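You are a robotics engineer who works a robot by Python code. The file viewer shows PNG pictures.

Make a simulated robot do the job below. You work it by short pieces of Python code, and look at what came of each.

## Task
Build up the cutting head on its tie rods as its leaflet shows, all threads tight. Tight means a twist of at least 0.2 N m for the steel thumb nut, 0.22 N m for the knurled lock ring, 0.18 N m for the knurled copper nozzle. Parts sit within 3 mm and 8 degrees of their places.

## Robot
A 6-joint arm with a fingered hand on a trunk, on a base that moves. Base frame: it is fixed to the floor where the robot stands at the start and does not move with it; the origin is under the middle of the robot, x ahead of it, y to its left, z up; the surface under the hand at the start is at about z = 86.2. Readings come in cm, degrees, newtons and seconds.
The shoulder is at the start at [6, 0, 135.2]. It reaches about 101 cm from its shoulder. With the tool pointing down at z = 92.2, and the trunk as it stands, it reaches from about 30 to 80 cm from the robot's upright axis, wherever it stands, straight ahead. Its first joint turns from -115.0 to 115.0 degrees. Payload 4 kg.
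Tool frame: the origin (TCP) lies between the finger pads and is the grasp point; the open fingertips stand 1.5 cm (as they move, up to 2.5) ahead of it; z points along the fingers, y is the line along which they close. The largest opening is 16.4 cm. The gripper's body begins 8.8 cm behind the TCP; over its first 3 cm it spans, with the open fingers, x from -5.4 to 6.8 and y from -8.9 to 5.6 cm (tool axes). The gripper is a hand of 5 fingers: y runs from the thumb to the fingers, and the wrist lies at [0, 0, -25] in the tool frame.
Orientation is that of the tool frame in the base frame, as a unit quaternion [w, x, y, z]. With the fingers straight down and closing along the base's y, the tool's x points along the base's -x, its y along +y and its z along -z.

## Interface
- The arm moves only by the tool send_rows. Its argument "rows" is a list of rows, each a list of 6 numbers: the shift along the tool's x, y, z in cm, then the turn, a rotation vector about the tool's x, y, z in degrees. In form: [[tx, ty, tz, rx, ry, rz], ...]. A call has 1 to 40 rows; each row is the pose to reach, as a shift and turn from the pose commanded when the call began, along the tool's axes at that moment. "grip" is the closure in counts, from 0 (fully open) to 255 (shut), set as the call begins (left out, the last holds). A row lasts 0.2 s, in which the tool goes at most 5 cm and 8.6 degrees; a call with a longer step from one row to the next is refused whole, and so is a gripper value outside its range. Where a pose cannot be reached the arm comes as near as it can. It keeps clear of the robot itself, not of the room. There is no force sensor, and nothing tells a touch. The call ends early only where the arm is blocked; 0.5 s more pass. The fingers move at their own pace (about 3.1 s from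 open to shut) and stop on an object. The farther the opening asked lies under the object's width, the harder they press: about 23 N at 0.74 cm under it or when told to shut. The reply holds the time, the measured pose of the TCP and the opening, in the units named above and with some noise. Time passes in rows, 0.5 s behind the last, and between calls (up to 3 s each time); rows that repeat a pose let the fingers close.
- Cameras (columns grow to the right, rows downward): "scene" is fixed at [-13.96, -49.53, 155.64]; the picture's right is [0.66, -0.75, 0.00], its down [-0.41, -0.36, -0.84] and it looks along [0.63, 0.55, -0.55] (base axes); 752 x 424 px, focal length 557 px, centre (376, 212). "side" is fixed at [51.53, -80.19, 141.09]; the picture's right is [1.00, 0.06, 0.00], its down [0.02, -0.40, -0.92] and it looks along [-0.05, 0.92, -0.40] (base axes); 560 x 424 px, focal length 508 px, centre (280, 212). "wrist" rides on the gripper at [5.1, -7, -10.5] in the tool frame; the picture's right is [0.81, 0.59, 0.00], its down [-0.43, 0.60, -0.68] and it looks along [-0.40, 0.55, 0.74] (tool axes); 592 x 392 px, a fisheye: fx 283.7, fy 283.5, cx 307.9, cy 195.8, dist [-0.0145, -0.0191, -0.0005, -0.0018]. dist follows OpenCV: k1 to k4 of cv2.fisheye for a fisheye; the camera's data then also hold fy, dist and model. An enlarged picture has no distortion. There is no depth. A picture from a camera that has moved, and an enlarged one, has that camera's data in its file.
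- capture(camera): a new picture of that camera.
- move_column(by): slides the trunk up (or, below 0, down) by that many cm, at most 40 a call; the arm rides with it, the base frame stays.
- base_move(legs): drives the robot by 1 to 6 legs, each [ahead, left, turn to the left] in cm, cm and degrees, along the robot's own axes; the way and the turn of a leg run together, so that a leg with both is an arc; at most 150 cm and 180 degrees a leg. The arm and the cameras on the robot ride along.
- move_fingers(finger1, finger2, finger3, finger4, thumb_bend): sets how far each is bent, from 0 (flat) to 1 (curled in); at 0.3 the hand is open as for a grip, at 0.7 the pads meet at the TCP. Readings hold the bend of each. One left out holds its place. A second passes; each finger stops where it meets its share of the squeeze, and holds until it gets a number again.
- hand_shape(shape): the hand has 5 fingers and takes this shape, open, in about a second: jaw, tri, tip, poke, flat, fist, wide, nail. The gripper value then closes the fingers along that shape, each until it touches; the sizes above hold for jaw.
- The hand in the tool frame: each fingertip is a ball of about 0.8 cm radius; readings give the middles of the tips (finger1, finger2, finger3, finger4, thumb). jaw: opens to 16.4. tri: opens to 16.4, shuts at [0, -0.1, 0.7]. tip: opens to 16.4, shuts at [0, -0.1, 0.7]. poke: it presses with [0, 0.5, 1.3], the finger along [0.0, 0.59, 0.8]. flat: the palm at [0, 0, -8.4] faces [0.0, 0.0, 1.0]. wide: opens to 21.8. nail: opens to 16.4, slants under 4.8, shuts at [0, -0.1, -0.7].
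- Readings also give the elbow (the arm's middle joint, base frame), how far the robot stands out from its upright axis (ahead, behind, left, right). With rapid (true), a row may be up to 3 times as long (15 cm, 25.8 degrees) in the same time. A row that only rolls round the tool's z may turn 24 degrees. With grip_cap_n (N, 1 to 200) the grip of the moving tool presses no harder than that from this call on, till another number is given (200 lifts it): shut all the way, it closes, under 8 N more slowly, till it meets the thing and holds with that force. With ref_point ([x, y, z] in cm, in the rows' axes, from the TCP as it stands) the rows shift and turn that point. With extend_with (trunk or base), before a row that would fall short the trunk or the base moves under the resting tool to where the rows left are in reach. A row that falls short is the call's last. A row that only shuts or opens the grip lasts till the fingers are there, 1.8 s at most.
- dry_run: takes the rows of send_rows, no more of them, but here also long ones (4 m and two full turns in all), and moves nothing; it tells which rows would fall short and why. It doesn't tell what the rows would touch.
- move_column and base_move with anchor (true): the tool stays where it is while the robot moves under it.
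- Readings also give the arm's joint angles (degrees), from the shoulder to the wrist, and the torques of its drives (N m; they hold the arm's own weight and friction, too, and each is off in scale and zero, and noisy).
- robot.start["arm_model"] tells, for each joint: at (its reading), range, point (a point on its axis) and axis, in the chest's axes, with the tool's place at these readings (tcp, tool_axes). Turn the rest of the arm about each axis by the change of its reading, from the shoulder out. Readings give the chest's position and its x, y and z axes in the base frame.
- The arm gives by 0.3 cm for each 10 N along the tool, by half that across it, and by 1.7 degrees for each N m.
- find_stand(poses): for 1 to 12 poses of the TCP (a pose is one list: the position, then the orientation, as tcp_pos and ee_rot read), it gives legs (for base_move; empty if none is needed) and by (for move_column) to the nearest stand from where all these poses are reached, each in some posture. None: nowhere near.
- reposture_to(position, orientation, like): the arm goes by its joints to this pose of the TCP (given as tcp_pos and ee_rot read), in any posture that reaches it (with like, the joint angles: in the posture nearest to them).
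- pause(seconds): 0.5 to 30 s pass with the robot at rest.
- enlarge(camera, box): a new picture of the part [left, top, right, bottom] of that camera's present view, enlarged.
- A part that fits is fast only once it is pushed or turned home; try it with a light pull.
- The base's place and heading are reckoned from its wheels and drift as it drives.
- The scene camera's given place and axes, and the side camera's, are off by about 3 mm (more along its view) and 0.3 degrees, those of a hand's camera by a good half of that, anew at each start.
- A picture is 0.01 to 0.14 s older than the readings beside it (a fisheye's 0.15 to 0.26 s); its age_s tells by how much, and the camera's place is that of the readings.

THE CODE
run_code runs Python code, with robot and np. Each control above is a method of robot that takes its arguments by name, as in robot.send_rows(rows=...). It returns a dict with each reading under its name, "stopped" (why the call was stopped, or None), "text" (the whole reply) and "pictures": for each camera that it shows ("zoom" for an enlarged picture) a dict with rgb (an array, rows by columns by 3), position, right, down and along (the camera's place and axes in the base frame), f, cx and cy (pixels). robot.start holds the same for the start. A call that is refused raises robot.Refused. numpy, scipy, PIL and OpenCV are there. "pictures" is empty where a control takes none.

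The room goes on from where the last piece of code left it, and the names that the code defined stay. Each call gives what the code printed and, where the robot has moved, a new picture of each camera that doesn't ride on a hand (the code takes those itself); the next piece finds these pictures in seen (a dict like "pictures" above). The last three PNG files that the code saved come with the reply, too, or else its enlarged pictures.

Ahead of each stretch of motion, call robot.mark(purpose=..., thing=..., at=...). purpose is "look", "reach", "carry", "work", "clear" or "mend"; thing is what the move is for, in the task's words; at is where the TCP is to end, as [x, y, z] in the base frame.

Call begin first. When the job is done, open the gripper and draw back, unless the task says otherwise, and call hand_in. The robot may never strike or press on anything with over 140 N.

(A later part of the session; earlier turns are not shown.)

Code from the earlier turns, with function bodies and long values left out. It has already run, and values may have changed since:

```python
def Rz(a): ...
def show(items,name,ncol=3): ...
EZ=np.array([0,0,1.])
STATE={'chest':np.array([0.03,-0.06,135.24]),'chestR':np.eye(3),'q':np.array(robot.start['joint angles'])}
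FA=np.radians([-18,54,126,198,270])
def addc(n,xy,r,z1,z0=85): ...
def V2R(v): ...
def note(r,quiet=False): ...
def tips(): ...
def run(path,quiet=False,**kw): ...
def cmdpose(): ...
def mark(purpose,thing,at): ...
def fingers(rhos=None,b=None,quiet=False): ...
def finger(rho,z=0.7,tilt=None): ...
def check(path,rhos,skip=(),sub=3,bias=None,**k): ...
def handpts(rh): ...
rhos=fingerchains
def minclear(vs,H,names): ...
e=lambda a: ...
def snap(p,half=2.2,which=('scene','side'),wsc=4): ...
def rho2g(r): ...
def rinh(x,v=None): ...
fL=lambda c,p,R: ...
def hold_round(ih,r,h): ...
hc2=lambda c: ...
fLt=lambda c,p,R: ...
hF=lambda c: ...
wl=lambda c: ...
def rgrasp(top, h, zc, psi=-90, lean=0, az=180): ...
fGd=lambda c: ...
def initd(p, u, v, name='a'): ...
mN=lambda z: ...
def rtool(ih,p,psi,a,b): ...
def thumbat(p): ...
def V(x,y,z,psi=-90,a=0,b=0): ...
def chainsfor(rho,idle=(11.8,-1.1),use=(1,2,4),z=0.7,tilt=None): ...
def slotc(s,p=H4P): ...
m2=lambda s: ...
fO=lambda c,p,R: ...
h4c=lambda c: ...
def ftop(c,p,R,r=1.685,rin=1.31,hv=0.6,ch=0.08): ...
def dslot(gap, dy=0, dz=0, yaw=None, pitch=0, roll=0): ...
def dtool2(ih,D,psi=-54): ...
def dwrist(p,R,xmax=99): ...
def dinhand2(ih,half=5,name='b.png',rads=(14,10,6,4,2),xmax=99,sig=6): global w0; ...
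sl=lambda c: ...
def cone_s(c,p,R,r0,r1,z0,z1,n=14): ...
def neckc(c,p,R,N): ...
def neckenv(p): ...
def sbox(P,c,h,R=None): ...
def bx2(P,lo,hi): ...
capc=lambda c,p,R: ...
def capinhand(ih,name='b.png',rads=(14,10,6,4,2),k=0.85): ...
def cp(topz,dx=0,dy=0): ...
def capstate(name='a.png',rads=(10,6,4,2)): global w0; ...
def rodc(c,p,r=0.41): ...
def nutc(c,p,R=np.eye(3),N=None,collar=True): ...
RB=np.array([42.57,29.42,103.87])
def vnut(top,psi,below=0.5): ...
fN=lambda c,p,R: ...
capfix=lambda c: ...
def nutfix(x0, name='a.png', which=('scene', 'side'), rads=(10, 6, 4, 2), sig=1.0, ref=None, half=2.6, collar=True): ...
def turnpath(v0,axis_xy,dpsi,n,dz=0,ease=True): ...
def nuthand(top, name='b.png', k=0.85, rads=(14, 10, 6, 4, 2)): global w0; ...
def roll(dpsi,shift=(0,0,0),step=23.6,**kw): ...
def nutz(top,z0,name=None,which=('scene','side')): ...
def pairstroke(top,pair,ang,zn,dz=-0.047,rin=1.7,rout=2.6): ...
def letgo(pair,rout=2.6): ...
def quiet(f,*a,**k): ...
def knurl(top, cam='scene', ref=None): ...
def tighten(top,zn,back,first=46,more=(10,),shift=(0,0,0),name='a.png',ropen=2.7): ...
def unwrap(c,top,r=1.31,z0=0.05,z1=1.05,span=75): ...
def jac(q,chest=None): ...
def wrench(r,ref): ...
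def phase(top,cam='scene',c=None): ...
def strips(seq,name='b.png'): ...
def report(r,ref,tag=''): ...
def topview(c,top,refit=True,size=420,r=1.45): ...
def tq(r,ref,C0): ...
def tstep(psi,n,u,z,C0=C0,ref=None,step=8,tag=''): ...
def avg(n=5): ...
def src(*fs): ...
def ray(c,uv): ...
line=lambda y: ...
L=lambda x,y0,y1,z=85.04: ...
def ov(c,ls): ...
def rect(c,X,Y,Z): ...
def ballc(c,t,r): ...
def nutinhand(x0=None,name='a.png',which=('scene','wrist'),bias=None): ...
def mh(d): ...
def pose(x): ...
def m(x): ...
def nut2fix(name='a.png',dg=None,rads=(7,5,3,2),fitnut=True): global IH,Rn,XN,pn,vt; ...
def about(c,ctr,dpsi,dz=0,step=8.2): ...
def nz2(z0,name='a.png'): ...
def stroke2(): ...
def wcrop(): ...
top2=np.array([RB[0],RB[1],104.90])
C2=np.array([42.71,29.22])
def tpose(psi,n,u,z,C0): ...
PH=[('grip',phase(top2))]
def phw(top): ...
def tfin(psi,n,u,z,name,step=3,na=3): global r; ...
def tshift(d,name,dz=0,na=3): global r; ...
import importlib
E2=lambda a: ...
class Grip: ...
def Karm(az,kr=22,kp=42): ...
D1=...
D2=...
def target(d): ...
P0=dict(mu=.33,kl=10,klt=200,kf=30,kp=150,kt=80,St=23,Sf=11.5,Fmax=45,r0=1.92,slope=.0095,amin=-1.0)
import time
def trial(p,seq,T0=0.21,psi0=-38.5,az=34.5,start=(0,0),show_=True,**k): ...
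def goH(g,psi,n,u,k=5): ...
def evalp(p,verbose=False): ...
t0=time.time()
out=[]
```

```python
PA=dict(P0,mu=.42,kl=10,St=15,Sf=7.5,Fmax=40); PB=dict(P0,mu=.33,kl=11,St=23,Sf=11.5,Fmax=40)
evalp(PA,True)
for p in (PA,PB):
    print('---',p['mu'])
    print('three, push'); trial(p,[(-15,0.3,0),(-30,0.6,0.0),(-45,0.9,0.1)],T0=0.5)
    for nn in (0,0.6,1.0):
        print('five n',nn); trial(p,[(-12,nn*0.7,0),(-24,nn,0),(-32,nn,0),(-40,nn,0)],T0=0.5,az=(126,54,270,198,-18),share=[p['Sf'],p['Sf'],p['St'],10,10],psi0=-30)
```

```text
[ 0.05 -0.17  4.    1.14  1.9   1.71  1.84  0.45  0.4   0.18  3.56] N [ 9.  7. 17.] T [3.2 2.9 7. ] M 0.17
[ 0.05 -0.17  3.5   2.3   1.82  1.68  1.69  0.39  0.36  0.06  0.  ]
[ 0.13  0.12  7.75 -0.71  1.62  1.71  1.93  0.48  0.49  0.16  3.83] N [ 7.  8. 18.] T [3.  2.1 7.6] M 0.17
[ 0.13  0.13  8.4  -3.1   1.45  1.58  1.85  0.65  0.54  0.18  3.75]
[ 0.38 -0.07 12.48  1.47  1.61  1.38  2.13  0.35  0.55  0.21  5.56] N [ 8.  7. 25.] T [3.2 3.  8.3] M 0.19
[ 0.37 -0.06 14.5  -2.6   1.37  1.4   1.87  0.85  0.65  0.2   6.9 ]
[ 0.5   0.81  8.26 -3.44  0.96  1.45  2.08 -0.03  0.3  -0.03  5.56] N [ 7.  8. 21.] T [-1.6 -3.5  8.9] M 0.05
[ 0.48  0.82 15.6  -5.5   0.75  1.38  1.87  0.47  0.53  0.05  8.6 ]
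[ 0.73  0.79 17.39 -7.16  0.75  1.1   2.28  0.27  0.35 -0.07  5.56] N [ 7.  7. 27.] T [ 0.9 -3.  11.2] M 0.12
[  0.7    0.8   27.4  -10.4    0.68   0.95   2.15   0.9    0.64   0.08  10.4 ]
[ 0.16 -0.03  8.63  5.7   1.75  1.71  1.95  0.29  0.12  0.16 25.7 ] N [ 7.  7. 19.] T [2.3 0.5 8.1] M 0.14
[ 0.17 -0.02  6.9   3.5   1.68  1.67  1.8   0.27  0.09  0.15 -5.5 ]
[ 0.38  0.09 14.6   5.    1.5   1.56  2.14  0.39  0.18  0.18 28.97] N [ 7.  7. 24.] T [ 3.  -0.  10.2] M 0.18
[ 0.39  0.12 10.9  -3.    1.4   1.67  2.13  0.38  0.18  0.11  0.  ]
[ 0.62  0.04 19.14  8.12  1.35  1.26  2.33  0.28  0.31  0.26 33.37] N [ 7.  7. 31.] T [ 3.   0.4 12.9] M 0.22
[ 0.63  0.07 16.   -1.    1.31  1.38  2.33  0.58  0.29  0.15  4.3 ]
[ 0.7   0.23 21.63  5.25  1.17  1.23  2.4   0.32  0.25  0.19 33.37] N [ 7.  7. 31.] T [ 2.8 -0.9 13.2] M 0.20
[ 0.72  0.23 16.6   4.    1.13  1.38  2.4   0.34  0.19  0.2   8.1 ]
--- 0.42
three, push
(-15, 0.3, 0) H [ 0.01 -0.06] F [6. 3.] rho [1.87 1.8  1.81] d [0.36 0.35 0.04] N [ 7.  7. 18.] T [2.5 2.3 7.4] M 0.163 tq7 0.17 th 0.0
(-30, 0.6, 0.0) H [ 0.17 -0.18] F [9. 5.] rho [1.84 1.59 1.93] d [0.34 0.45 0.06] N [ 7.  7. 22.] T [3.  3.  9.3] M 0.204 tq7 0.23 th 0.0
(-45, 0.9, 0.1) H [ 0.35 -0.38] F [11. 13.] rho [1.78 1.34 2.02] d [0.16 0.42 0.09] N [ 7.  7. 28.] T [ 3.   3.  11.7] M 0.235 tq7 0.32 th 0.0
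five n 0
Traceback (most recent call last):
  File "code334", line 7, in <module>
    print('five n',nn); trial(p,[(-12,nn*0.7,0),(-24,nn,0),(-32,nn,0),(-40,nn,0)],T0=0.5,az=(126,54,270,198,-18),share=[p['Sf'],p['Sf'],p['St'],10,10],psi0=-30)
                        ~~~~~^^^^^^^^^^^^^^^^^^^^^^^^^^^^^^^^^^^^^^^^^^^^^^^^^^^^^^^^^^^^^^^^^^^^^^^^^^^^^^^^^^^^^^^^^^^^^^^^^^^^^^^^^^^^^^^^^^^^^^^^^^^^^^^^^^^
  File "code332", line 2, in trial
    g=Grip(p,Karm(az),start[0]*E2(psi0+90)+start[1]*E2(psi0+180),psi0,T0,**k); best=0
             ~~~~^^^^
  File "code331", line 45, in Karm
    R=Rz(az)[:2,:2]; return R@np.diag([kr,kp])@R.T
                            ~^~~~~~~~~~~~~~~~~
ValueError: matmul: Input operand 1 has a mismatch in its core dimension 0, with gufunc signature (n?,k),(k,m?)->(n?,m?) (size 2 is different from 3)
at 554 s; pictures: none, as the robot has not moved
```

```python
def trial(p,seq,T0=0.21,psi0=-38.5,azarm=34.5,start=(0,0),show_=True,**k):
    g=Grip(p,Karm(azarm),start[0]*E2(psi0+90)+start[1]*E2(psi0+180),psi0,T0,**k); best=0
    for dp,n,u in seq:
        o=g.go(psi0+dp,n,u,k=5); best=max(best,g.M)
        if show_: print((dp,n,u),'H',o[:2].round(2),'F',o[2:4].round(0),'rho',g.rho.round(2),'d',g.d.round(2),'N',g.N.round(0),'T',g.T.round(1),'M %.3f tq7 %.2f th %.1f'%(g.M,g.tq7,o[-1]))
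    return best,g
for p in (PA,PB):
    print('---',p['mu'])
    for nn in (0,0.5,0.9):
        print('five n',nn); trial(p,[(-12,nn*0.7,0),(-24,nn,0),(-32,nn,0),(-40,nn,0)],T0=0.5,az=(126,54,270,198,-18),share=[p['Sf'],p['Sf'],p['St'],10,10],psi0=-30)
    print('four (f1) n .6'); trial(p,[(-15,0.4,0),(-30,0.6,0),(-45,0.6,0),(-60,0.7,0)],T0=0.5,az=(126,54,270,198),share=[p['Sf'],p['Sf'],p['St'],10],psi0=-38)
```

```text
--- 0.42
five n 0
(-12, 0.0, 0) H [-0.19 -0.04] F [5. 3.] rho [2.02 1.98 1.63 1.81 1.74] d [0.18 0.38 0.03 0.08 0.4 ] N [ 8.  8. 15. 11. 10.] T [ 0.7  2.9  6.4 -0.8  2.7] M 0.158 tq7 0.15 th 0.0
(-24, 0, 0) H [-0.21 -0.04] F [5. 2.] rho [1.99 1.98 1.6  1.75 1.68] d [0.42 0.5  0.04 0.31 0.67] N [ 8.  8. 15. 10. 10.] T [2.  3.5 6.4 0.3 4.3] M 0.219 tq7 0.22 th 0.0
(-32, 0, 0) H [-0.26 -0.06] F [6. 2.] rho [1.99 2.   1.55 1.7  1.67] d [0.57 0.56 0.04 0.42 0.62] N [ 9.  9. 15. 10. 10.] T [2.7 3.9 6.3 0.6 4.2] M 0.235 tq7 0.23 th 0.0
(-40, 0, 0) H [-0.33 -0.09] F [7. 2.] rho [1.98 2.03 1.49 1.63 1.65] d [0.71 0.61 0.04 0.52 0.56] N [ 9. 10. 15. 10. 10.] T [3.3 4.2 6.3 0.7 4.1] M 0.248 tq7 0.25 th 0.0
five n 0.5
(-12, 0.35, 0) H [-0.09 -0.04] F [10.  4.] rho [1.95 1.91 1.71 1.84 1.77] d [0.23 0.33 0.04 0.17 0.32] N [ 7.  7. 17. 11. 10.] T [1.4 2.4 7.3 0.1 1.9] M 0.172 tq7 0.17 th 0.0
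(-24, 0.5, 0) H [-0.06 -0.06] F [12.  3.] rho [1.89 1.85 1.74 1.81 1.71] d [0.49 0.44 0.04 0.44 0.54] N [ 7.  7. 18. 11. 10.] T [3.1 3.1 7.6 1.3 2.9] M 0.239 tq7 0.24 th 0.0
(-32, 0.5, 0) H [-0.05 -0.1 ] F [12.  3.] rho [1.9  1.83 1.74 1.8  1.62] d [0.54 0.43 0.05 0.59 0.68] N [ 8.  7. 18. 12. 10.] T [3.4 3.1 7.7 1.8 3.5] M 0.261 tq7 0.27 th 0.0
(-40, 0.5, 0) H [-0.04 -0.16] F [12.  4.] rho [1.92 1.78 1.75 1.79 1.5 ] d [0.58 0.43 0.05 0.75 0.8 ] N [ 9.  8. 19. 12. 10.] T [3.7 3.2 8.  2.3 4. ] M 0.281 tq7 0.30 th 0.0
five n 0.9
(-12, 0.63, 0) H [-0.   -0.04] F [15.  4.] rho [1.88 1.83 1.79 1.86 1.8 ] d [0.28 0.28 0.05 0.24 0.24] N [ 7.  7. 20. 12. 10.] T [1.8 1.9 8.2 0.8 1. ] M 0.182 tq7 0.19 th 0.0
(-24, 0.9, 0) H [ 0.08 -0.07] F [18.  3.] rho [1.82 1.71 1.85 1.86 1.74] d [0.42 0.47 0.05 0.55 0.42] N [ 7.  7. 22. 13. 10.] T [3.1 3.  9.1 2.1 1.5] M 0.250 tq7 0.27 th 0.0
(-32, 0.9, 0) H [ 0.09 -0.14] F [18.  4.] rho [1.85 1.68 1.85 1.86 1.62] d [0.48 0.45 0.06 0.71 0.55] N [ 8.  7. 22. 14. 10.] T [3.4 3.  9.3 2.3 2.1] M 0.268 tq7 0.30 th 0.0
(-40, 0.9, 0) H [ 0.11 -0.21] F [17.  5.] rho [1.88 1.63 1.85 1.86 1.49] d [0.51 0.42 0.07 0.86 0.67] N [ 9.  7. 23. 15. 10.] T [3.8 3.  9.6 2.2 2.6] M 0.284 tq7 0.33 th 0.0
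four (f1) n .6
(-15, 0.4, 0) H [-0.09  0.15] F [11. -6.] rho [1.83 2.01 1.71 1.66] d [0.16 0.26 0.03 0.28] N [ 7.  7. 17. 10.] T [0.3 1.4 7.  1.1] M 0.129 tq7 0.12 th 0.0
(-30, 0.6, 0) H [-0.08  0.12] F [16. -8.] rho [1.75 1.92 1.73 1.6 ] d [0.49 0.5  0.03 0.59] N [ 7.  7. 17. 10.] T [2.6 3.  7.2 2.9] M 0.209 tq7 0.19 th 0.0
(-45, 0.6, 0) H [-0.09  0.01] F [18. -6.] rho [1.76 1.91 1.71 1.56] d [0.7  0.45 0.04 0.84] N [ 9.  7. 17. 10.] T [3.7 3.  7.2 3.7] M 0.235 tq7 0.24 th 0.0
(-60, 0.7, 0) H [-0.03 -0.13] F [21. -3.] rho [1.81 1.79 1.76 1.53] d [0.79 0.41 0.05 1.11] N [10.  7. 19. 12.] T [4.3 3.  8.1 4.6] M 0.266 tq7 0.30 th 0.0
--- 0.33
five n 0
(-12, 0.0, 0) H [-0.22 -0.06] F [5. 3.] rho [2.03 1.97 1.55 1.81 1.72] d [0.18 0.4  0.05 0.06 0.4 ] N [12. 12. 23. 11. 10.] T [ 0.2  3.   7.7 -1.1  3.3] M 0.174 tq7 0.17 th 0.0
(-24, 0, 0) H [-0.28 -0.04] F [6. 2.] rho [2.01 1.97 1.48 1.73 1.72] d [0.38 0.67 0.04 0.25 0.37] N [13. 13. 23. 10. 10.] T [ 0.7  4.1  7.5 -0.1  3.4] M 0.208 tq7 0.21 th 0.0
(-32, 0, 0) H [-0.35 -0.02] F [8. 0.] rho [2.   1.98 1.42 1.63 1.72] d [0.5  0.86 0.04 0.36 0.3 ] N [13. 14. 23. 10. 10.] T [0.8 4.7 7.5 0.3 3.4] M 0.223 tq7 0.22 th 0.0
(-40, 0, 0) H [-0.42 -0.03] F [10. -1.] rho [1.98 1.99 1.35 1.54 1.69] d [0.62 0.98 0.04 0.45 0.22] N [13. 15. 23. 10. 10.] T [1.  5.1 7.5 0.6 3.3] M 0.233 tq7 0.24 th 0.0
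five n 0.5
(-12, 0.35, 0) H [-0.12 -0.05] F [11.  4.] rho [1.95 1.89 1.63 1.84 1.75] d [0.23 0.35 0.05 0.14 0.33] N [11. 11. 25. 12. 10.] T [ 1.   2.4  8.4 -0.1  2.4] M 0.187 tq7 0.19 th 0.0
(-24, 0.5, 0) H [-0.1  -0.05] F [13.  2.] rho [1.88 1.83 1.65 1.79 1.72] d [0.48 0.58 0.05 0.4  0.51] N [11. 11. 26. 11. 10.] T [2.4 3.6 8.5 1.5 3.3] M 0.257 tq7 0.26 th 0.0
(-32, 0.5, 0) H [-0.14 -0.08] F [14.  2.] rho [1.88 1.84 1.61 1.76 1.7 ] d [0.65 0.64 0.05 0.52 0.45] N [12. 12. 25. 11. 10.] T [3.  4.  8.2 1.9 3.2] M 0.270 tq7 0.28 th 0.0
(-40, 0.5, 0) H [-0.18 -0.15] F [15.  3.] rho [1.87 1.86 1.57 1.74 1.63] d [0.83 0.56 0.05 0.62 0.43] N [13. 12. 24. 11. 10.] T [3.7 4.  8.  2.2 3.2] M 0.281 tq7 0.30 th 0.0
five n 0.9
(-12, 0.63, 0) H [-0.03 -0.05] F [15.  5.] rho [1.88 1.82 1.7  1.86 1.78] d [0.27 0.3  0.05 0.21 0.26] N [11. 11. 28. 12. 10.] T [1.5 1.9 9.1 0.6 1.5] M 0.194 tq7 0.20 th 0.0
(-24, 0.9, 0) H [ 0.03 -0.06] F [19.  3.] rho [1.79 1.72 1.75 1.83 1.74] d [0.55 0.52 0.06 0.51 0.46] N [11. 11. 29. 12. 10.] T [3.2 2.9 9.6 2.3 2.4] M 0.272 tq7 0.28 th 0.0
(-32, 0.9, 0) H [ 0.02 -0.09] F [19.  2.] rho [1.78 1.68 1.74 1.81 1.67] d [0.68 0.65 0.06 0.66 0.57] N [12. 11. 29. 12. 10.] T [3.9 3.8 9.6 2.9 3.2] M 0.310 tq7 0.33 th 0.0
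(-40, 0.9, 0) H [ 0.01 -0.18] F [20.  3.] rho [1.81 1.68 1.72 1.81 1.57] d [0.8  0.58 0.07 0.78 0.59] N [13. 11. 29. 13. 10.] T [4.4 3.8 9.6 2.8 3.2] M 0.317 tq7 0.35 th 0.0
four (f1) n .6
(-15, 0.4, 0) H [-0.14  0.15] F [12. -6.] rho [1.84 2.01 1.62 1.65] d [0.14 0.28 0.03 0.24] N [11. 11. 24. 10.] T [-0.5  1.2  8.1  0.9] M 0.128 tq7 0.12 th 0.0
(-30, 0.6, 0) H [-0.12  0.14] F [17. -9.] rho [1.74 1.92 1.63 1.57] d [0.46 0.58 0.03 0.56] N [11. 11. 25. 10.] T [1.2 2.7 8.2 2.9] M 0.201 tq7 0.19 th 0.0
(-45, 0.6, 0) H [-0.1   0.22] F [ 20. -14.] rho [1.54 1.81 1.65 1.52] d [0.69 0.79 0.03 0.55] N [11. 11. 25. 10.] T [2.3 3.6 8.2 3.2] M 0.231 tq7 0.20 th 0.0
(-60, 0.7, 0) H [0.01 0.33] F [ 25. -18.] rho [1.23 1.68 1.72 1.51] d [0.9  0.82 0.02 0.45] N [11. 11. 27. 10.] T [3.7 2.9 8.9 3.2] M 0.248 tq7 0.16 th 0.0
at 554 s; pictures: none, as the robot has not moved
```

```python
def chains5(rho,lat=(0,0,0,0,0),z=0.65):
    out=[]
    for k in range(5):
        E=np.array([np.cos(FA[k]),np.sin(FA[k]),0]); n=np.array([-E[1],E[0],0]); ch=finger(rho if np.isscalar(rho) else rho[k],z)
        out.append([E*q[0]+EZ*q[1]-n*lat[k]*(q[1]+9)/(z+9) for q in ch])
    return out
def five(top,psi,psi0,lean,az0,zc=-0.47):
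    # tips' middles zc under the nut's top; lean fixed in the hand, toward az0 at psi0
    a=np.radians(az0-psi0); v=np.r_[0,0,0,psi,lean*np.cos(a),lean*np.sin(a)]; v[:3]=np.array(top[:3])+[0,0,zc]-V2R(v)@[0,0,0.65]; return v
print(np.degrees(FA))
for lean in (0,5,8):
    for psi,rho,lat in ((-26,2.4,0),(-29,2.4,0),(-32,2.4,0),(-29,1.8,0),(-55,1.75,0.55),(-59,1.75,0.6),(-63,1.75,0.65),(-67,1.75,0.7)):
        v=five(top2,psi,-29,lean,109); H=handpts(chains5(rho,[lat]*4+[0])); print(lean,psi,rho,minclear([v],H,['neck']),minclear([v],H,['stack']))
v=five(top2,-29,-29,7,109); print(v)
for rho,z in ((11,-0.6),(9,0.7),(8,1.1),(7,1.35),(6,1.3),(5,1.1),(4,0.9),(3,0.72)):
    H=handpts(chainsfor(1.8,idle=(rho,z))); H=H[np.isin(H[:,4],[0,3])]; print(rho,minclear([v],H,['neck']),minclear([v],H,['stack']),minclear([v],H,['nutA','drawerB']))
```

```text
[-18.  54. 126. 198. 270.]
0 -26 2.4 (-0.27, 'neck', 'thumb') (0.67, 'stack', 'f4')
0 -29 2.4 (-0.07, 'neck', 'thumb') (0.67, 'stack', 'f4')
0 -32 2.4 (0.11, 'neck', 'thumb') (0.67, 'stack', 'f4')
0 -29 1.8 (0.02, 'neck', 'thumb') (0.67, 'stack', 'f4')
0 -55 1.75 (-0.28, 'neck', 'f4') (0.67, 'stack', 'f4')
0 -59 1.75 (-0.46, 'neck', 'f4') (0.67, 'stack', 'f4')
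0 -63 1.75 (-0.64, 'neck', 'f4') (0.67, 'stack', 'f4')
0 -67 1.75 (-0.79, 'neck', 'f4') (0.67, 'stack', 'f4')
5 -26 2.4 (-0.03, 'neck', 'thumb') (0.75, 'stack', 'f1')
5 -29 2.4 (0.13, 'neck', 'thumb') (0.78, 'stack', 'f1')
5 -32 2.4 (0.29, 'neck', 'thumb') (0.8, 'stack', 'f1')
5 -29 1.8 (0.24, 'neck', 'thumb') (0.61, 'stack', 'f1')
5 -55 1.75 (-0.05, 'neck', 'f4') (0.63, 'stack', 'f3')
5 -59 1.75 (-0.21, 'neck', 'f4') (0.62, 'stack', 'f3')
5 -63 1.75 (-0.36, 'neck', 'f4') (0.62, 'stack', 'f3')
5 -67 1.75 (-0.49, 'neck', 'f4') (0.61, 'stack', 'f3')
8 -26 2.4 (0.08, 'neck', 'thumb') (0.7, 'stack', 'f1')
8 -29 2.4 (0.22, 'neck', 'thumb') (0.72, 'stack', 'f1')
8 -32 2.4 (0.36, 'neck', 'thumb') (0.74, 'stack', 'f1')
8 -29 1.8 (0.39, 'neck', 'thumb') (0.56, 'stack', 'f1')
8 -55 1.75 (0.11, 'neck', 'f4') (0.59, 'stack', 'f3')
8 -59 1.75 (-0.04, 'neck', 'f4') (0.58, 'stack', 'f3')
8 -63 1.75 (-0.18, 'neck', 'f4') (0.57, 'stack', 'f3')
8 -67 1.75 (-0.3, 'neck', 'f4') (0.56, 'stack', 'f3')
[ 42.54  29.49 105.08 -29.    -5.2    4.68]
11 (4.84, 'neck', 'f4') (5.29, 'stack', 'f4') (5.86, 'nutA', 'f4')
9 (3.56, 'neck', 'f4') (3.32, 'stack', 'f4') (4.78, 'nutA', 'f4')
8 (3.01, 'neck', 'f4') (2.48, 'stack', 'f4') (4.52, 'nutA', 'f4')
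7 (2.22, 'neck', 'f4') (1.72, 'stack', 'f4') (4.4, 'nutA', 'f4')
6 (1.55, 'neck', 'f4') (1.18, 'stack', 'f4') (4.35, 'drawerB', 'f1')
5 (1.05, 'neck', 'f4') (0.89, 'stack', 'f4') (3.96, 'drawerB', 'f1')
4 (0.76, 'neck', 'f4') (0.87, 'stack', 'f4') (3.78, 'drawerB', 'f1')
3 (0.78, 'neck', 'f4') (0.93, 'stack', 'f4') (3.79, 'drawerB', 'f1')
at 554 s; pictures: none, as the robot has not moved
```

```python
mark('mend','second steel thumb nut',[RB[0],RB[1],105.1])
def off2(x,y,psi,z=105.3): return V(C2[0]+x,C2[1]+y,z,psi)
P=np.array([off2(1.95,0.0,-126,105.38),off2(1.7,0.4,-126,105.38),off2(1.55,0.5,-125,105.38),off2(1.3,0.45,-121,105.35),off2(0.9,0.35,-114),off2(0.45,0.2,-106.5,105.25),off2(0.1,0.05,-99,105.2)])
BB=np.array([-0.14,0.2,-0.05,0,0,0]); addc('nutB',RB[:2],1.33,104.9,102.96)
for v in P: print(minclear([v+BB],handpts(chainsfor(3.1)),['neck']),minclear([v+BB],handpts(chainsfor(3.1)),['nutB']))
r=run(P,grip=rho2g(3.1)); print(tips()); cp=cmdpose(); print(cp,STATE['cmd']); STATE['cmd']=cp
PH.append(('open',phase(top2))); strips(PH[-3:])
```

```text
(0.79, 'neck', 'f3') (-0.22, 'nutB', 'thumb')
(0.76, 'neck', 'f3') (0.23, 'nutB', 'thumb')
(0.74, 'neck', 'f3') (0.35, 'nutB', 'thumb')
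(0.76, 'neck', 'f3') (0.33, 'nutB', 'thumb')
(0.81, 'neck', 'f3') (0.39, 'nutB', 'thumb')
(0.84, 'neck', 'f3') (0.61, 'nutB', 'thumb')
(0.94, 'neck', 'f3') (0.88, 'nutB', 'thumb')
t 556.0 stopped None | meas [ 42.64  29.35 105.34 -98.6   -0.01   0.16] off [-0.17  0.08  0.14  0.4  -0.01  0.16] | w 4.63 bend [0.0, 0.59, 0.59, 0.0, 0.59]
   q [-34.6, 16.4, 0.0, 123.6, 0.1, 39.9, 43.3] tq [-0.17, -15.29, 0.16, -4.52, 0.34, 0.1, 0.03]
[[  11.65    3.02    3.16   11.95    3.12]
 [ -18.26   53.47  125.35 -162.17  -89.63]
 [  -0.91    0.58    0.72   -1.03    0.57]]
[ 42.8   29.32 105.21 -99.01  -0.05  -0.05] [ 42.81  29.27 105.2  -99.     0.     0.  ]
at 556 s; pictures: scene, side, b.png
```

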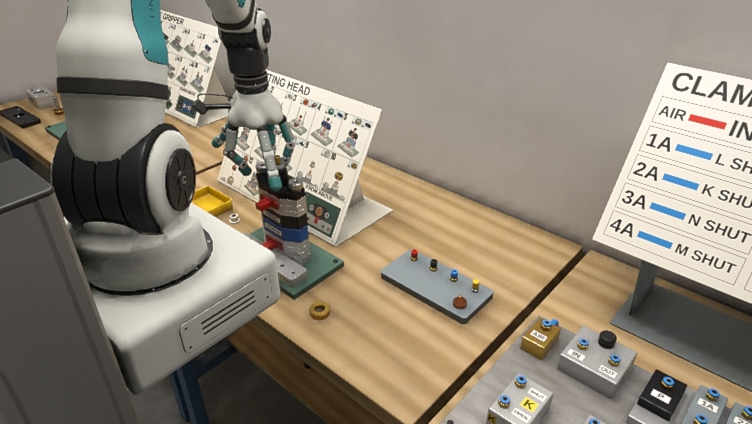

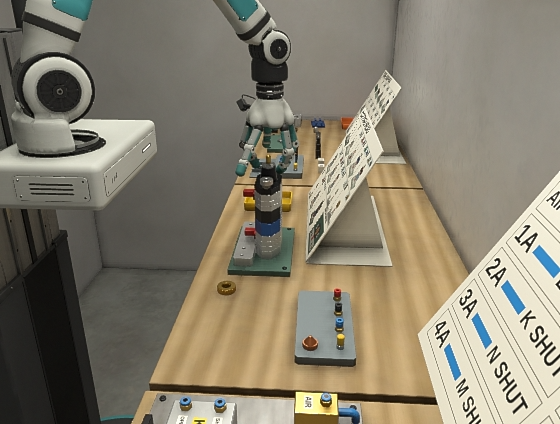

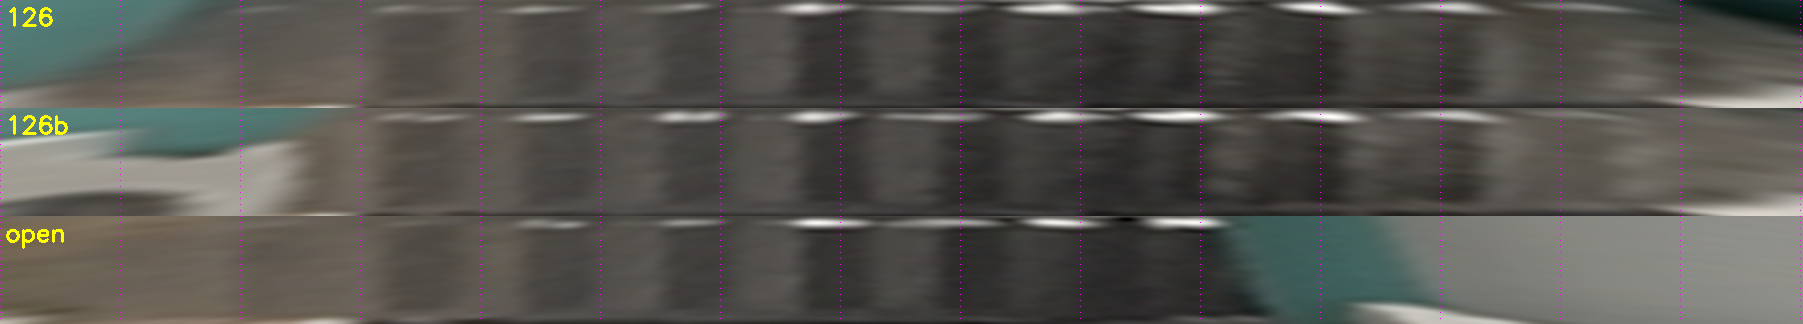

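```python
STATE['bias']=BB.copy()
v5=five(top2,-29,-29,8,109,zc=-0.5)-BB
c=STATE['cmd']; mid=V(C2[0],C2[1],105.2,-52)
P=np.array([c+(mid-c)*0.5,mid]+[mid+(v5-mid)*k/4 for k in range(1,5)])
q=check(P,chainsfor(2.45),top=5,skip=('rod2',))
r=run(P,grip=rho2g(2.45)); print(tips())
r,T,Pm,Fi=avg(2); REF2=np.array(r['joint torques']); REF2[6]=0; off=nuthand(top2)
S=snap(top2-[0,1.5,-0.5],half=4,which=('scene','side')); show(S,'a.png')
```

```text
rows 6 | every row is in reach
 clear: [(0.18, 'neck', 'thumb', 18), (0.25, 'nutB', 'thumb', 1), (0.69, 'stack', 'thumb', 4), (0.83, 'nutA', 'f4', 3), (2.21, 'rod1', 'f4', 3)]
 q end [-39.  18.   0. 122. -11.  43. -14.] min [-39.  16.   0. 122. -11.  40. -14.] max [-35.  18.   0. 124.   0.  43.  44.] ik err 0.00
t 557.7 stopped None | meas [ 42.78  29.23 104.97 -29.13  -5.94   5.09] off [ 0.1  -0.08 -0.12 -0.13  0.   -0.26] | w 3.31 bend [0.01, 0.62, 0.62, 0.0, 0.62]
   q [-38.9, 18.1, 0.0, 122.1, -10.9, 42.9, -13.7] tq [-0.26, -16.48, 0.17, -4.15, 0.09, 0.08, 0.06]
[[  11.58    2.49    2.58   11.82    2.52]
 [ -17.79   51.84  126.34 -161.96  -90.68]
 [  -0.8     0.66    0.53   -1.1     0.72]]
tq7 [0.01 0.01]
  hand axis - nut [-0.02  0.08] | meas [ 42.72  29.34 105.02] true-meas [-0.18  0.16]
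at 559 s; pictures: scene, side, b.png, a.png
```

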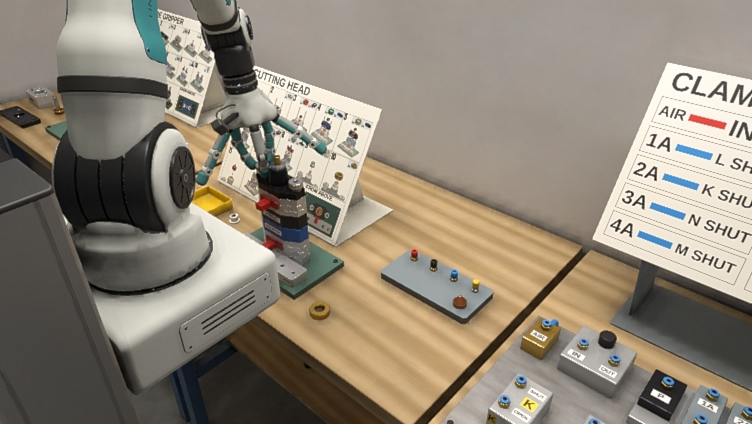

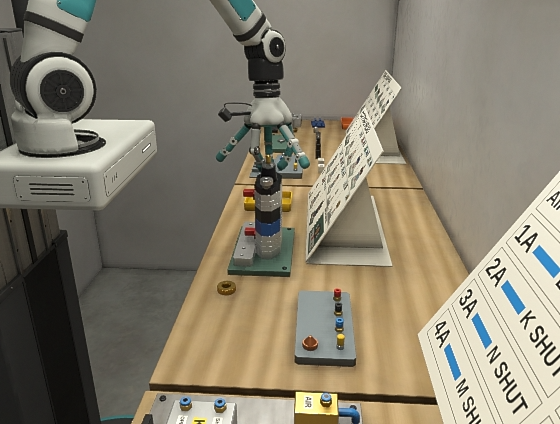

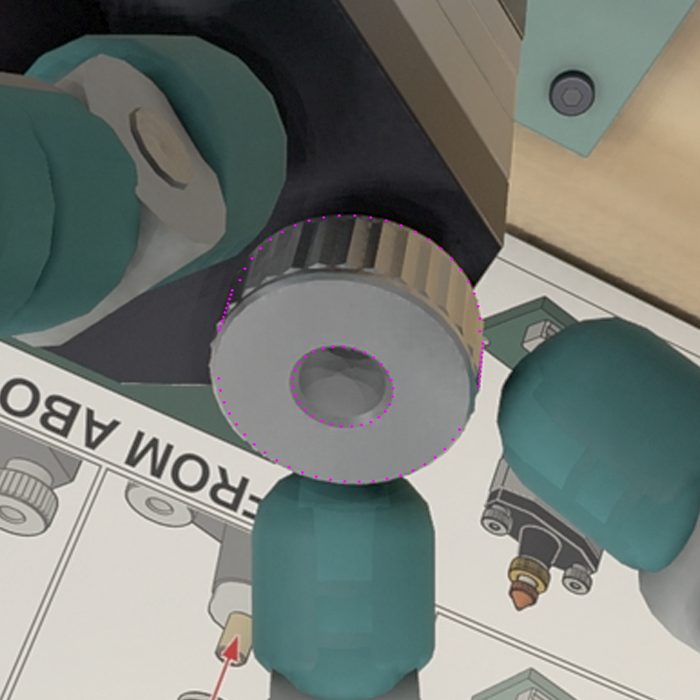

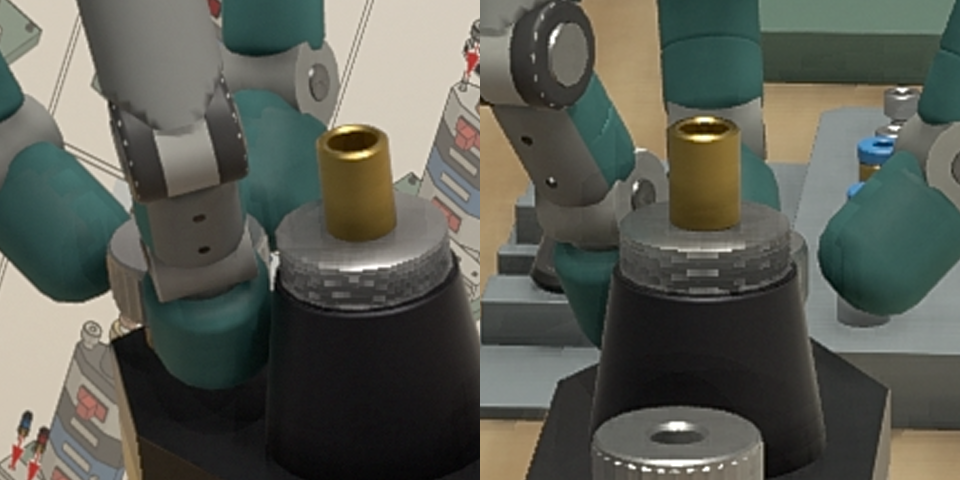

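```python
c=STATE['cmd'].copy()
r=run([c,c,c,c],grip=255,quiet=True); report(r,REF2,'grip')
r=fingers([1.35,None,None,1.35,None],quiet=True)
r=robot.pause(seconds=3.0); note(r,True); report(r,REF2,'five'); print(r['bend'])
S=[wcrop()]+snap(top2-[0,0.5,0],half=4,which=('scene','side')); show([S[0]],'b.png'); show(S[1:],'a.png')
```

```text
grip 560.4 None psi -29 tq7 -0.01 Mz 0.01 F u 0.4 n 1.4 up 2.4 off [ 0.04  0.   -0.13] 
     rho [10.4   1.75  1.86 10.44  1.71] z [ 0.04  0.59  0.62 -0.11  0.68] lag [-0. -0. -0. -0.  1.]
[[   6.19    1.75    1.86    5.88    1.71]
 [ -18.67   54.04  126.25 -162.58  -91.34]
 [   1.46    0.59    0.62    1.24    0.68]]
five 564.6 None psi -29 tq7 0.01 Mz -0.01 F u 0.3 n 1.8 up 2.1 off [ 0.04  0.01 -0.12] 
     rho [5.82 1.75 1.86 5.46 1.71] z [1.45 0.59 0.62 1.29 0.68] lag [ 0. -0. -0. -0.  1.]
[0.44, 0.66, 0.65, 0.46, 0.65]
at 565 s; pictures: scene, side, b.png, a.png
```

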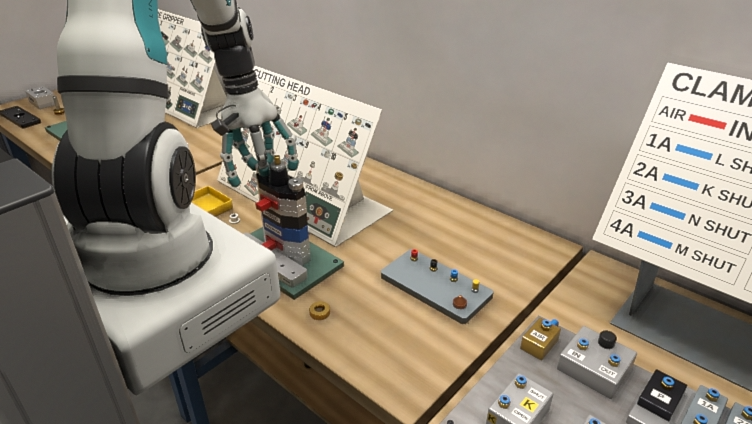

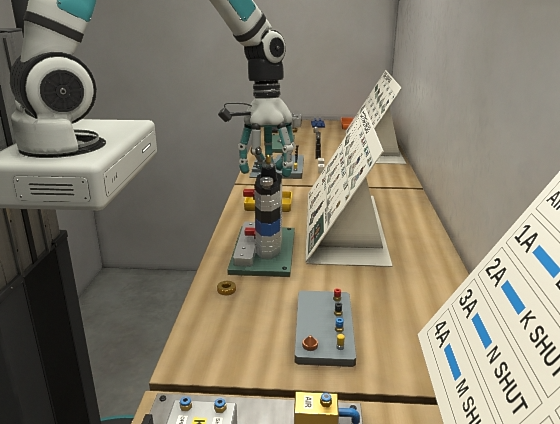

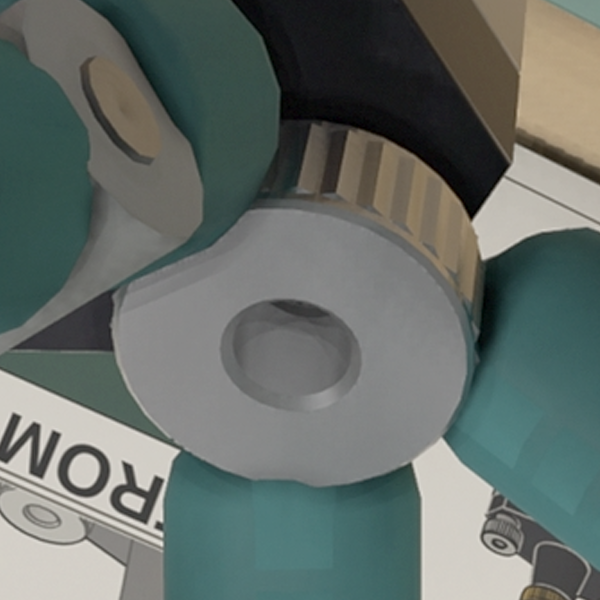

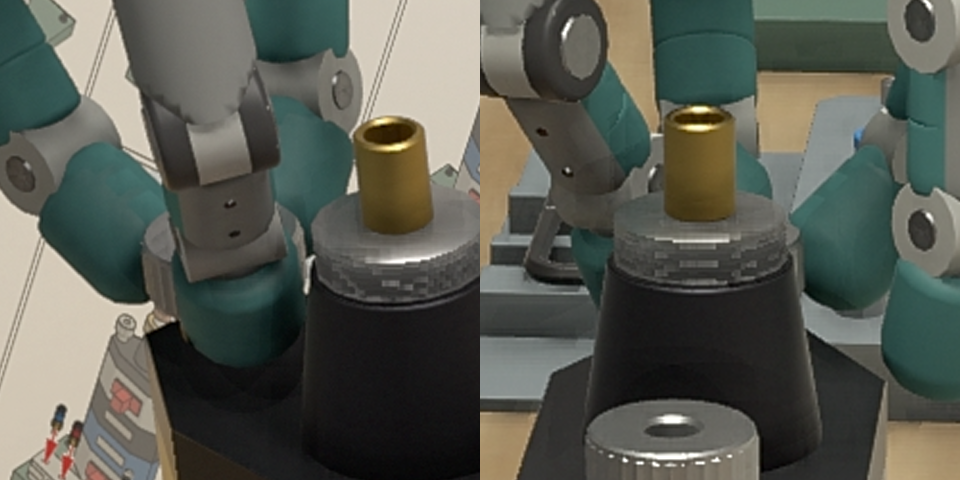

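```python
r=fingers([1.35,None,None,1.35,None],quiet=True); report(r,REF2,'five'); print(r['bend'])
S=[wcrop()]+snap(top2-[0,0.5,0],half=4,which=('scene','side')); show([S[0]],'b.png'); show(S[1:],'a.png')
```

```text
[[   2.97    1.75    1.86    3.17    1.71]
 [ -16.61   54.04  126.25 -162.19  -91.34]
 [   1.09    0.59    0.62    1.12    0.68]]
five 565.6 None psi -29 tq7 0.01 Mz 0.01 F u 0.7 n 1.8 up 1.4 off [ 0.04  0.01 -0.12] 
     rho [2.97 1.75 1.86 3.17 1.71] z [1.09 0.59 0.62 1.12 0.68] lag [-1. -0. -0.  0.  1.]
[0.58, 0.66, 0.65, 0.57, 0.65]
at 566 s; pictures: scene, side, b.png, a.png
```

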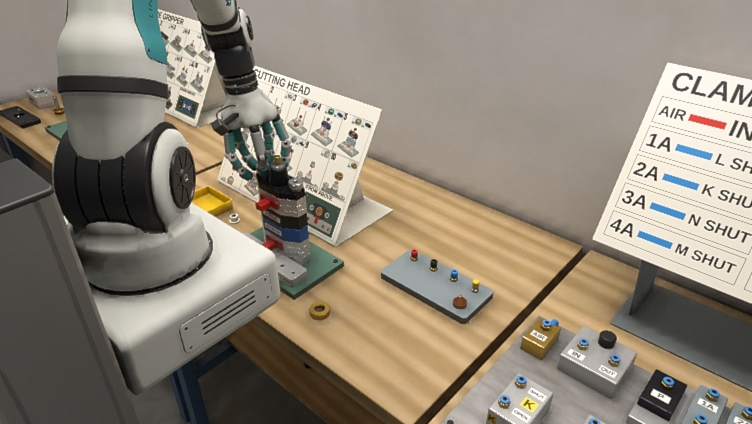

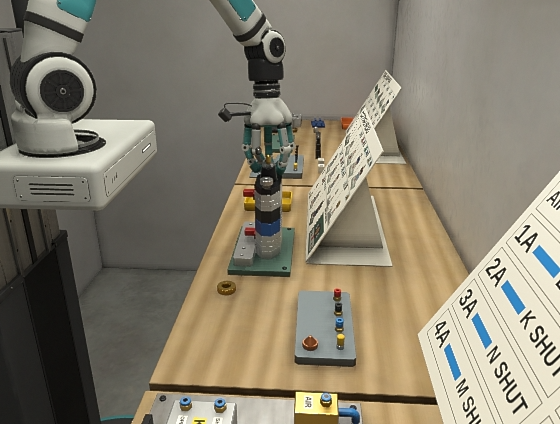

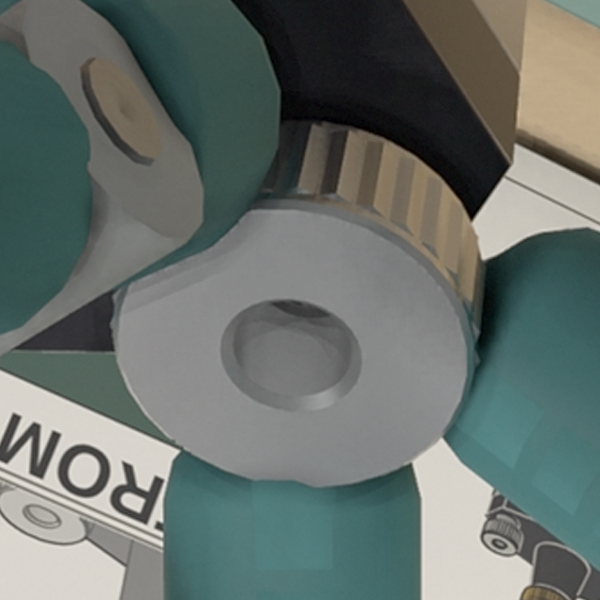

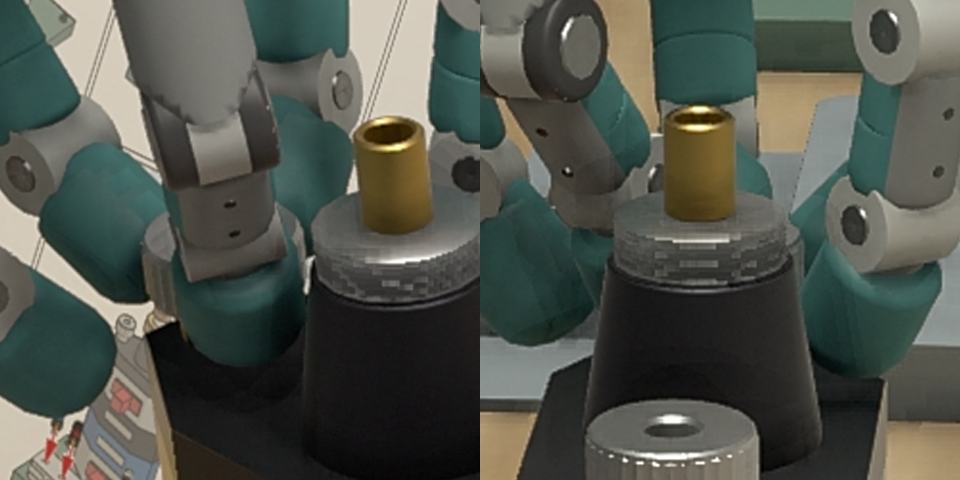

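```python
r=fingers([1.35,None,None,1.35,None],quiet=True); report(r,REF2,'five'); print(r['bend'])
S=[wcrop()]+snap(top2-[0,0.5,0],half=4,which=('scene','side')); show([S[0]],'b.png'); show(S[1:],'a.png')
```

```text
[[   1.74    1.75    1.86    1.92    1.71]
 [ -16.04   54.04  126.25 -161.47  -91.34]
 [   0.76    0.59    0.62    0.96    0.68]]
five 566.9 None psi -29 tq7 -0.01 Mz 0.01 F u -0.3 n 2.4 up 1.3 off [ 0.03 -0.01 -0.12] 
     rho [1.74 1.75 1.86 1.92 1.71] z [0.76 0.59 0.62 0.96 0.68] lag [-2. -0. -0. -1.  1.]
[0.64, 0.65, 0.65, 0.64, 0.65]
at 567 s; pictures: scene, side, b.png, a.png
```

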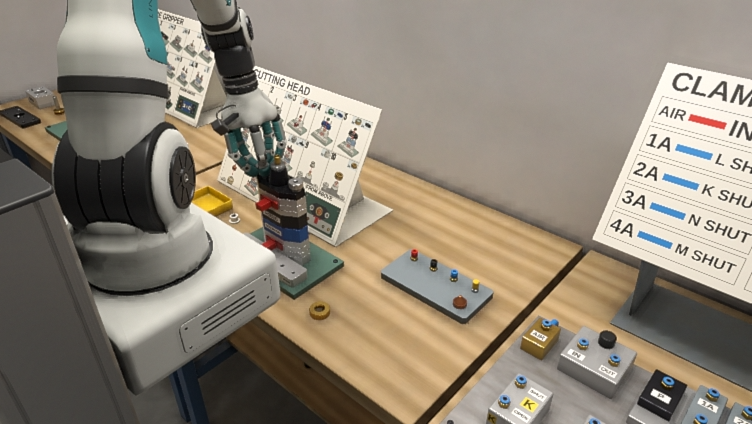

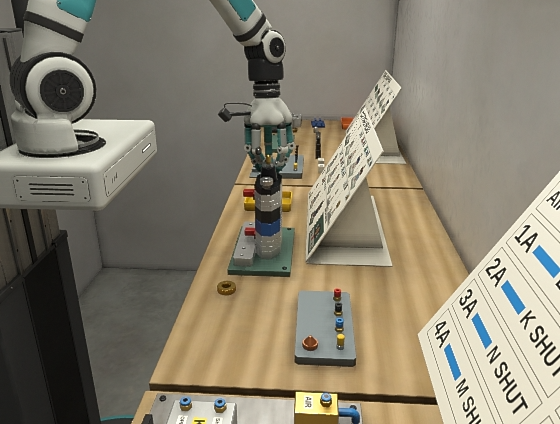

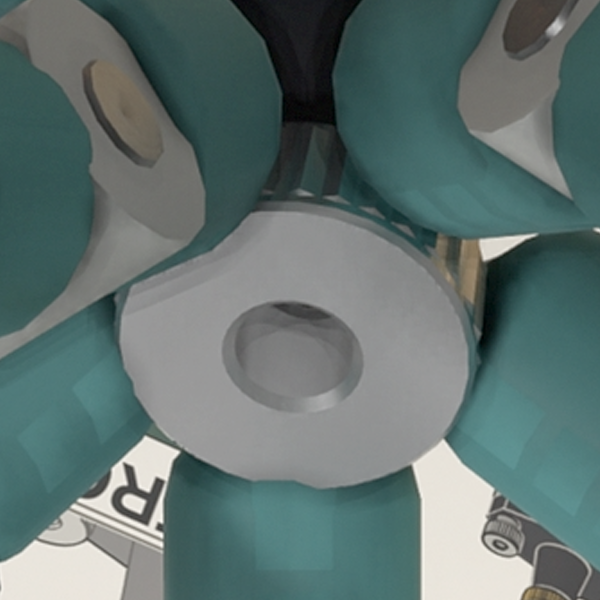

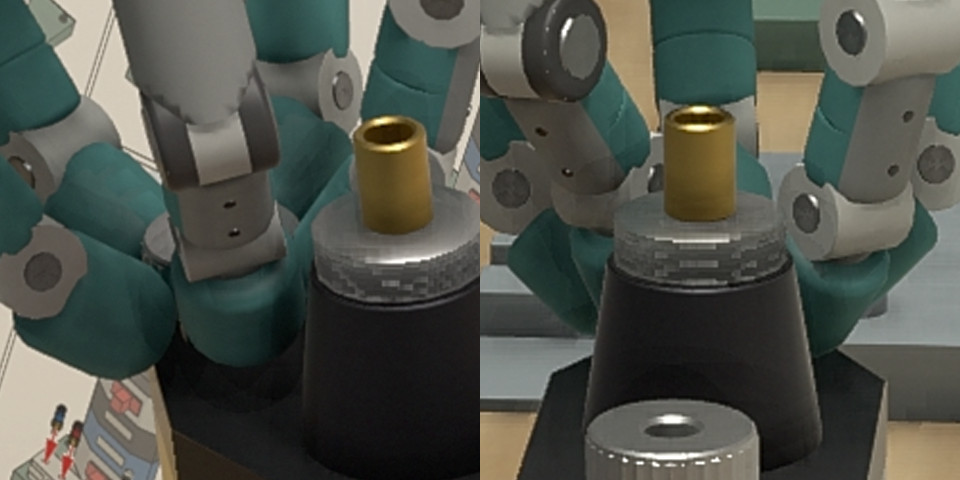

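```python
r=fingers([1.2,None,None,1.2,None],quiet=True); report(r,REF2,'five'); print(r['bend'])
def p5(top,psi0,dpsi,n,u,dz=0,az0=109,lean=8):
    v=five(top,psi0+dpsi,psi0,lean,az0,zc=-0.5)-BB; v[:3]+=n*e(v[3]+90)+u*e(v[3]+180)+[0,0,dz]; return v
def rep5(top,ref,n=3):
    global r
    r,T,P,Fi=avg(n); report(r,ref); W=wrench(r,ref); m=STATE['meas']; d=(m[:3]+V2R(m)@[0,0,0.65])[:2]+BB[:2]-top[:2]
    print('  hand off',d.round(2),'torque',round(r['joint torques'][6]-ref[6]-(d[0]*W[1]-d[1]*W[0])/100,3))
P=np.array([p5(top2,-29,-4,0.25,0,0.03),p5(top2,-29,-10,0.55,0,0.06),p5(top2,-29,-17,0.8,0,0.08),p5(top2,-29,-24,0.9,0,0.1)])
r=run(P,quiet=True); report(r,REF2); rep5(top2,REF2)
S=[wcrop()]+snap(top2-[0,0.5,0],half=4,which=('scene','side')); show([S[0]],'b.png'); show(S[1:],'a.png')
```

```text
[[   1.74    1.75    1.86    1.77    1.71]
 [ -16.35   54.04  126.25 -160.54  -91.34]
 [   0.88    0.59    0.62    0.84    0.68]]
five 567.8 None psi -29 tq7 -0.05 Mz 0.05 F u 0.4 n 2.8 up 1.5 off [ 0.02 -0.01 -0.09] 
     rho [1.74 1.75 1.86 1.77 1.71] z [0.88 0.59 0.62 0.84 0.68] lag [-2. -0. -0. -1.  1.]
[0.64, 0.65, 0.65, 0.64, 0.65]
 569.0 None psi -53 tq7 0.23 Mz -0.24 F u 4.5 n 11.9 up 2.7 off [-0.54 -0.48 -0.19] 
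     rho [1.96 1.82 1.57 1.8  1.8 ] z [0.86 0.51 0.55 0.95 0.75] lag [16. 20. 14. 12. -1.]
tq7 [0.13 0.23 0.2 ]
 570.5 None psi -53 tq7 0.19 Mz -0.18 F u 4.0 n 12.5 up 2.3 off [-0.53 -0.48 -0.19] 
     rho [1.96 1.82 1.57 1.8  1.8 ] z [0.86 0.51 0.55 0.95 0.75] lag [16. 20. 14. 12. -1.]
  hand off [0.18 0.06] torque 0.171
at 570 s; pictures: scene, side, b.png, a.png
```

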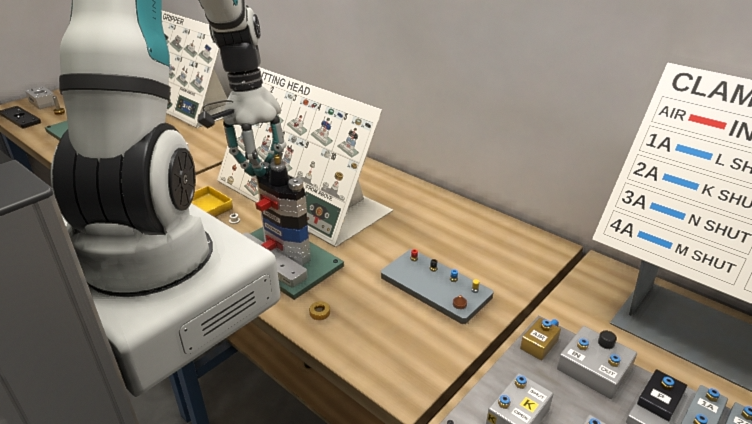

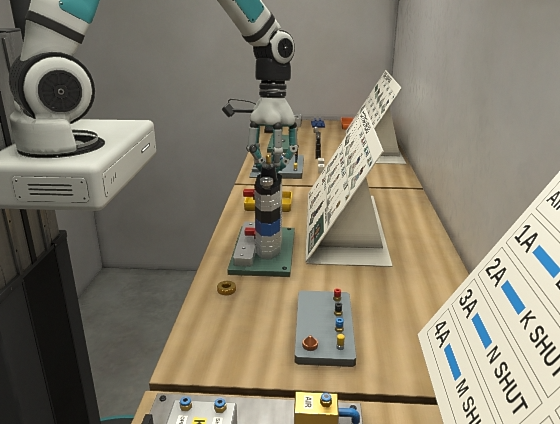

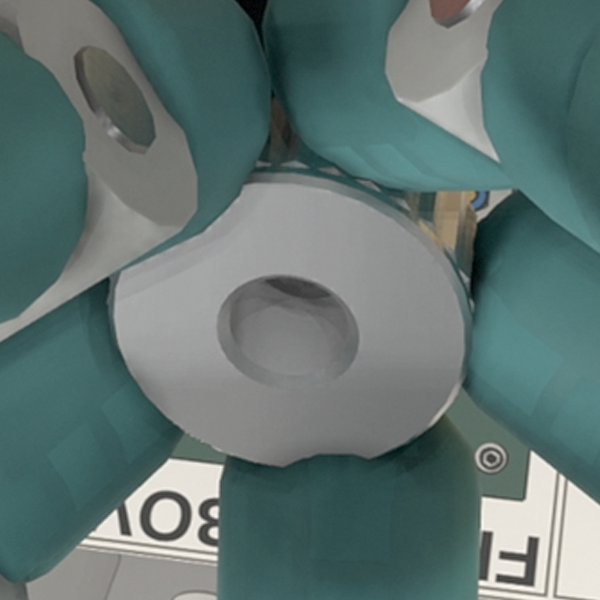

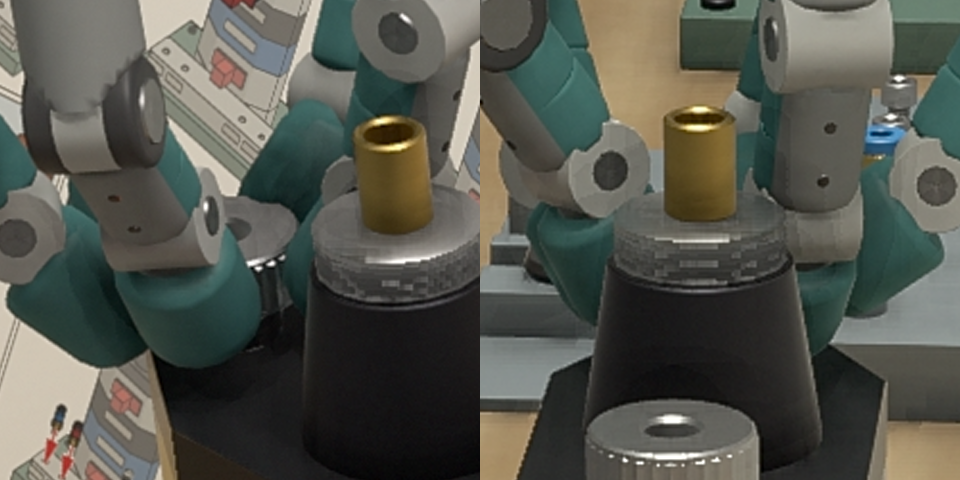

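```python
print(minclear([STATE['meas']+BB],handpts(rhos()),['neck']))
P=np.array([p5(top2,-29,-29,1.1,0,0.14),p5(top2,-29,-34,1.25,0,0.18)])
r=run(P,quiet=True); report(r,REF2); rep5(top2,REF2,4); print(minclear([STATE['meas']+BB],handpts(rhos()),['neck']))
PH.append(('five',phase(top2))); strips(PH[-2:],'c.png')
S=[wcrop()]+snap(top2-[0,0.5,0],half=4,which=('scene','side')); show([S[0]],'b.png'); show(S[1:],'a.png')
```

```text
(0.24, 'neck', 'f4')
 571.2 None psi -63 tq7 0.17 Mz -0.17 F u 4.9 n 13.7 up 3.6 off [-0.76 -0.57 -0.18] 
     rho [1.9  1.4  1.27 1.69 1.8 ] z [0.95 0.38 0.32 0.83 0.75] lag [20. 20. 19. 10. -1.]
tq7 [0.17 0.12 0.13 0.11]
 573.3 None psi -63 tq7 0.13 Mz -0.11 F u 4.1 n 13.0 up 4.1 off [-0.73 -0.53 -0.16] 
     rho [1.88 1.31 1.27 1.53 1.8 ] z [0.87 0.26 0.31 0.78 0.75] lag [19. 21. 17. 11. -1.]
  hand off [0.38 0.03] torque 0.099
(-0.0, 'neck', 'f4')
at 573 s; pictures: scene, side, c.png, b.png, a.png
```

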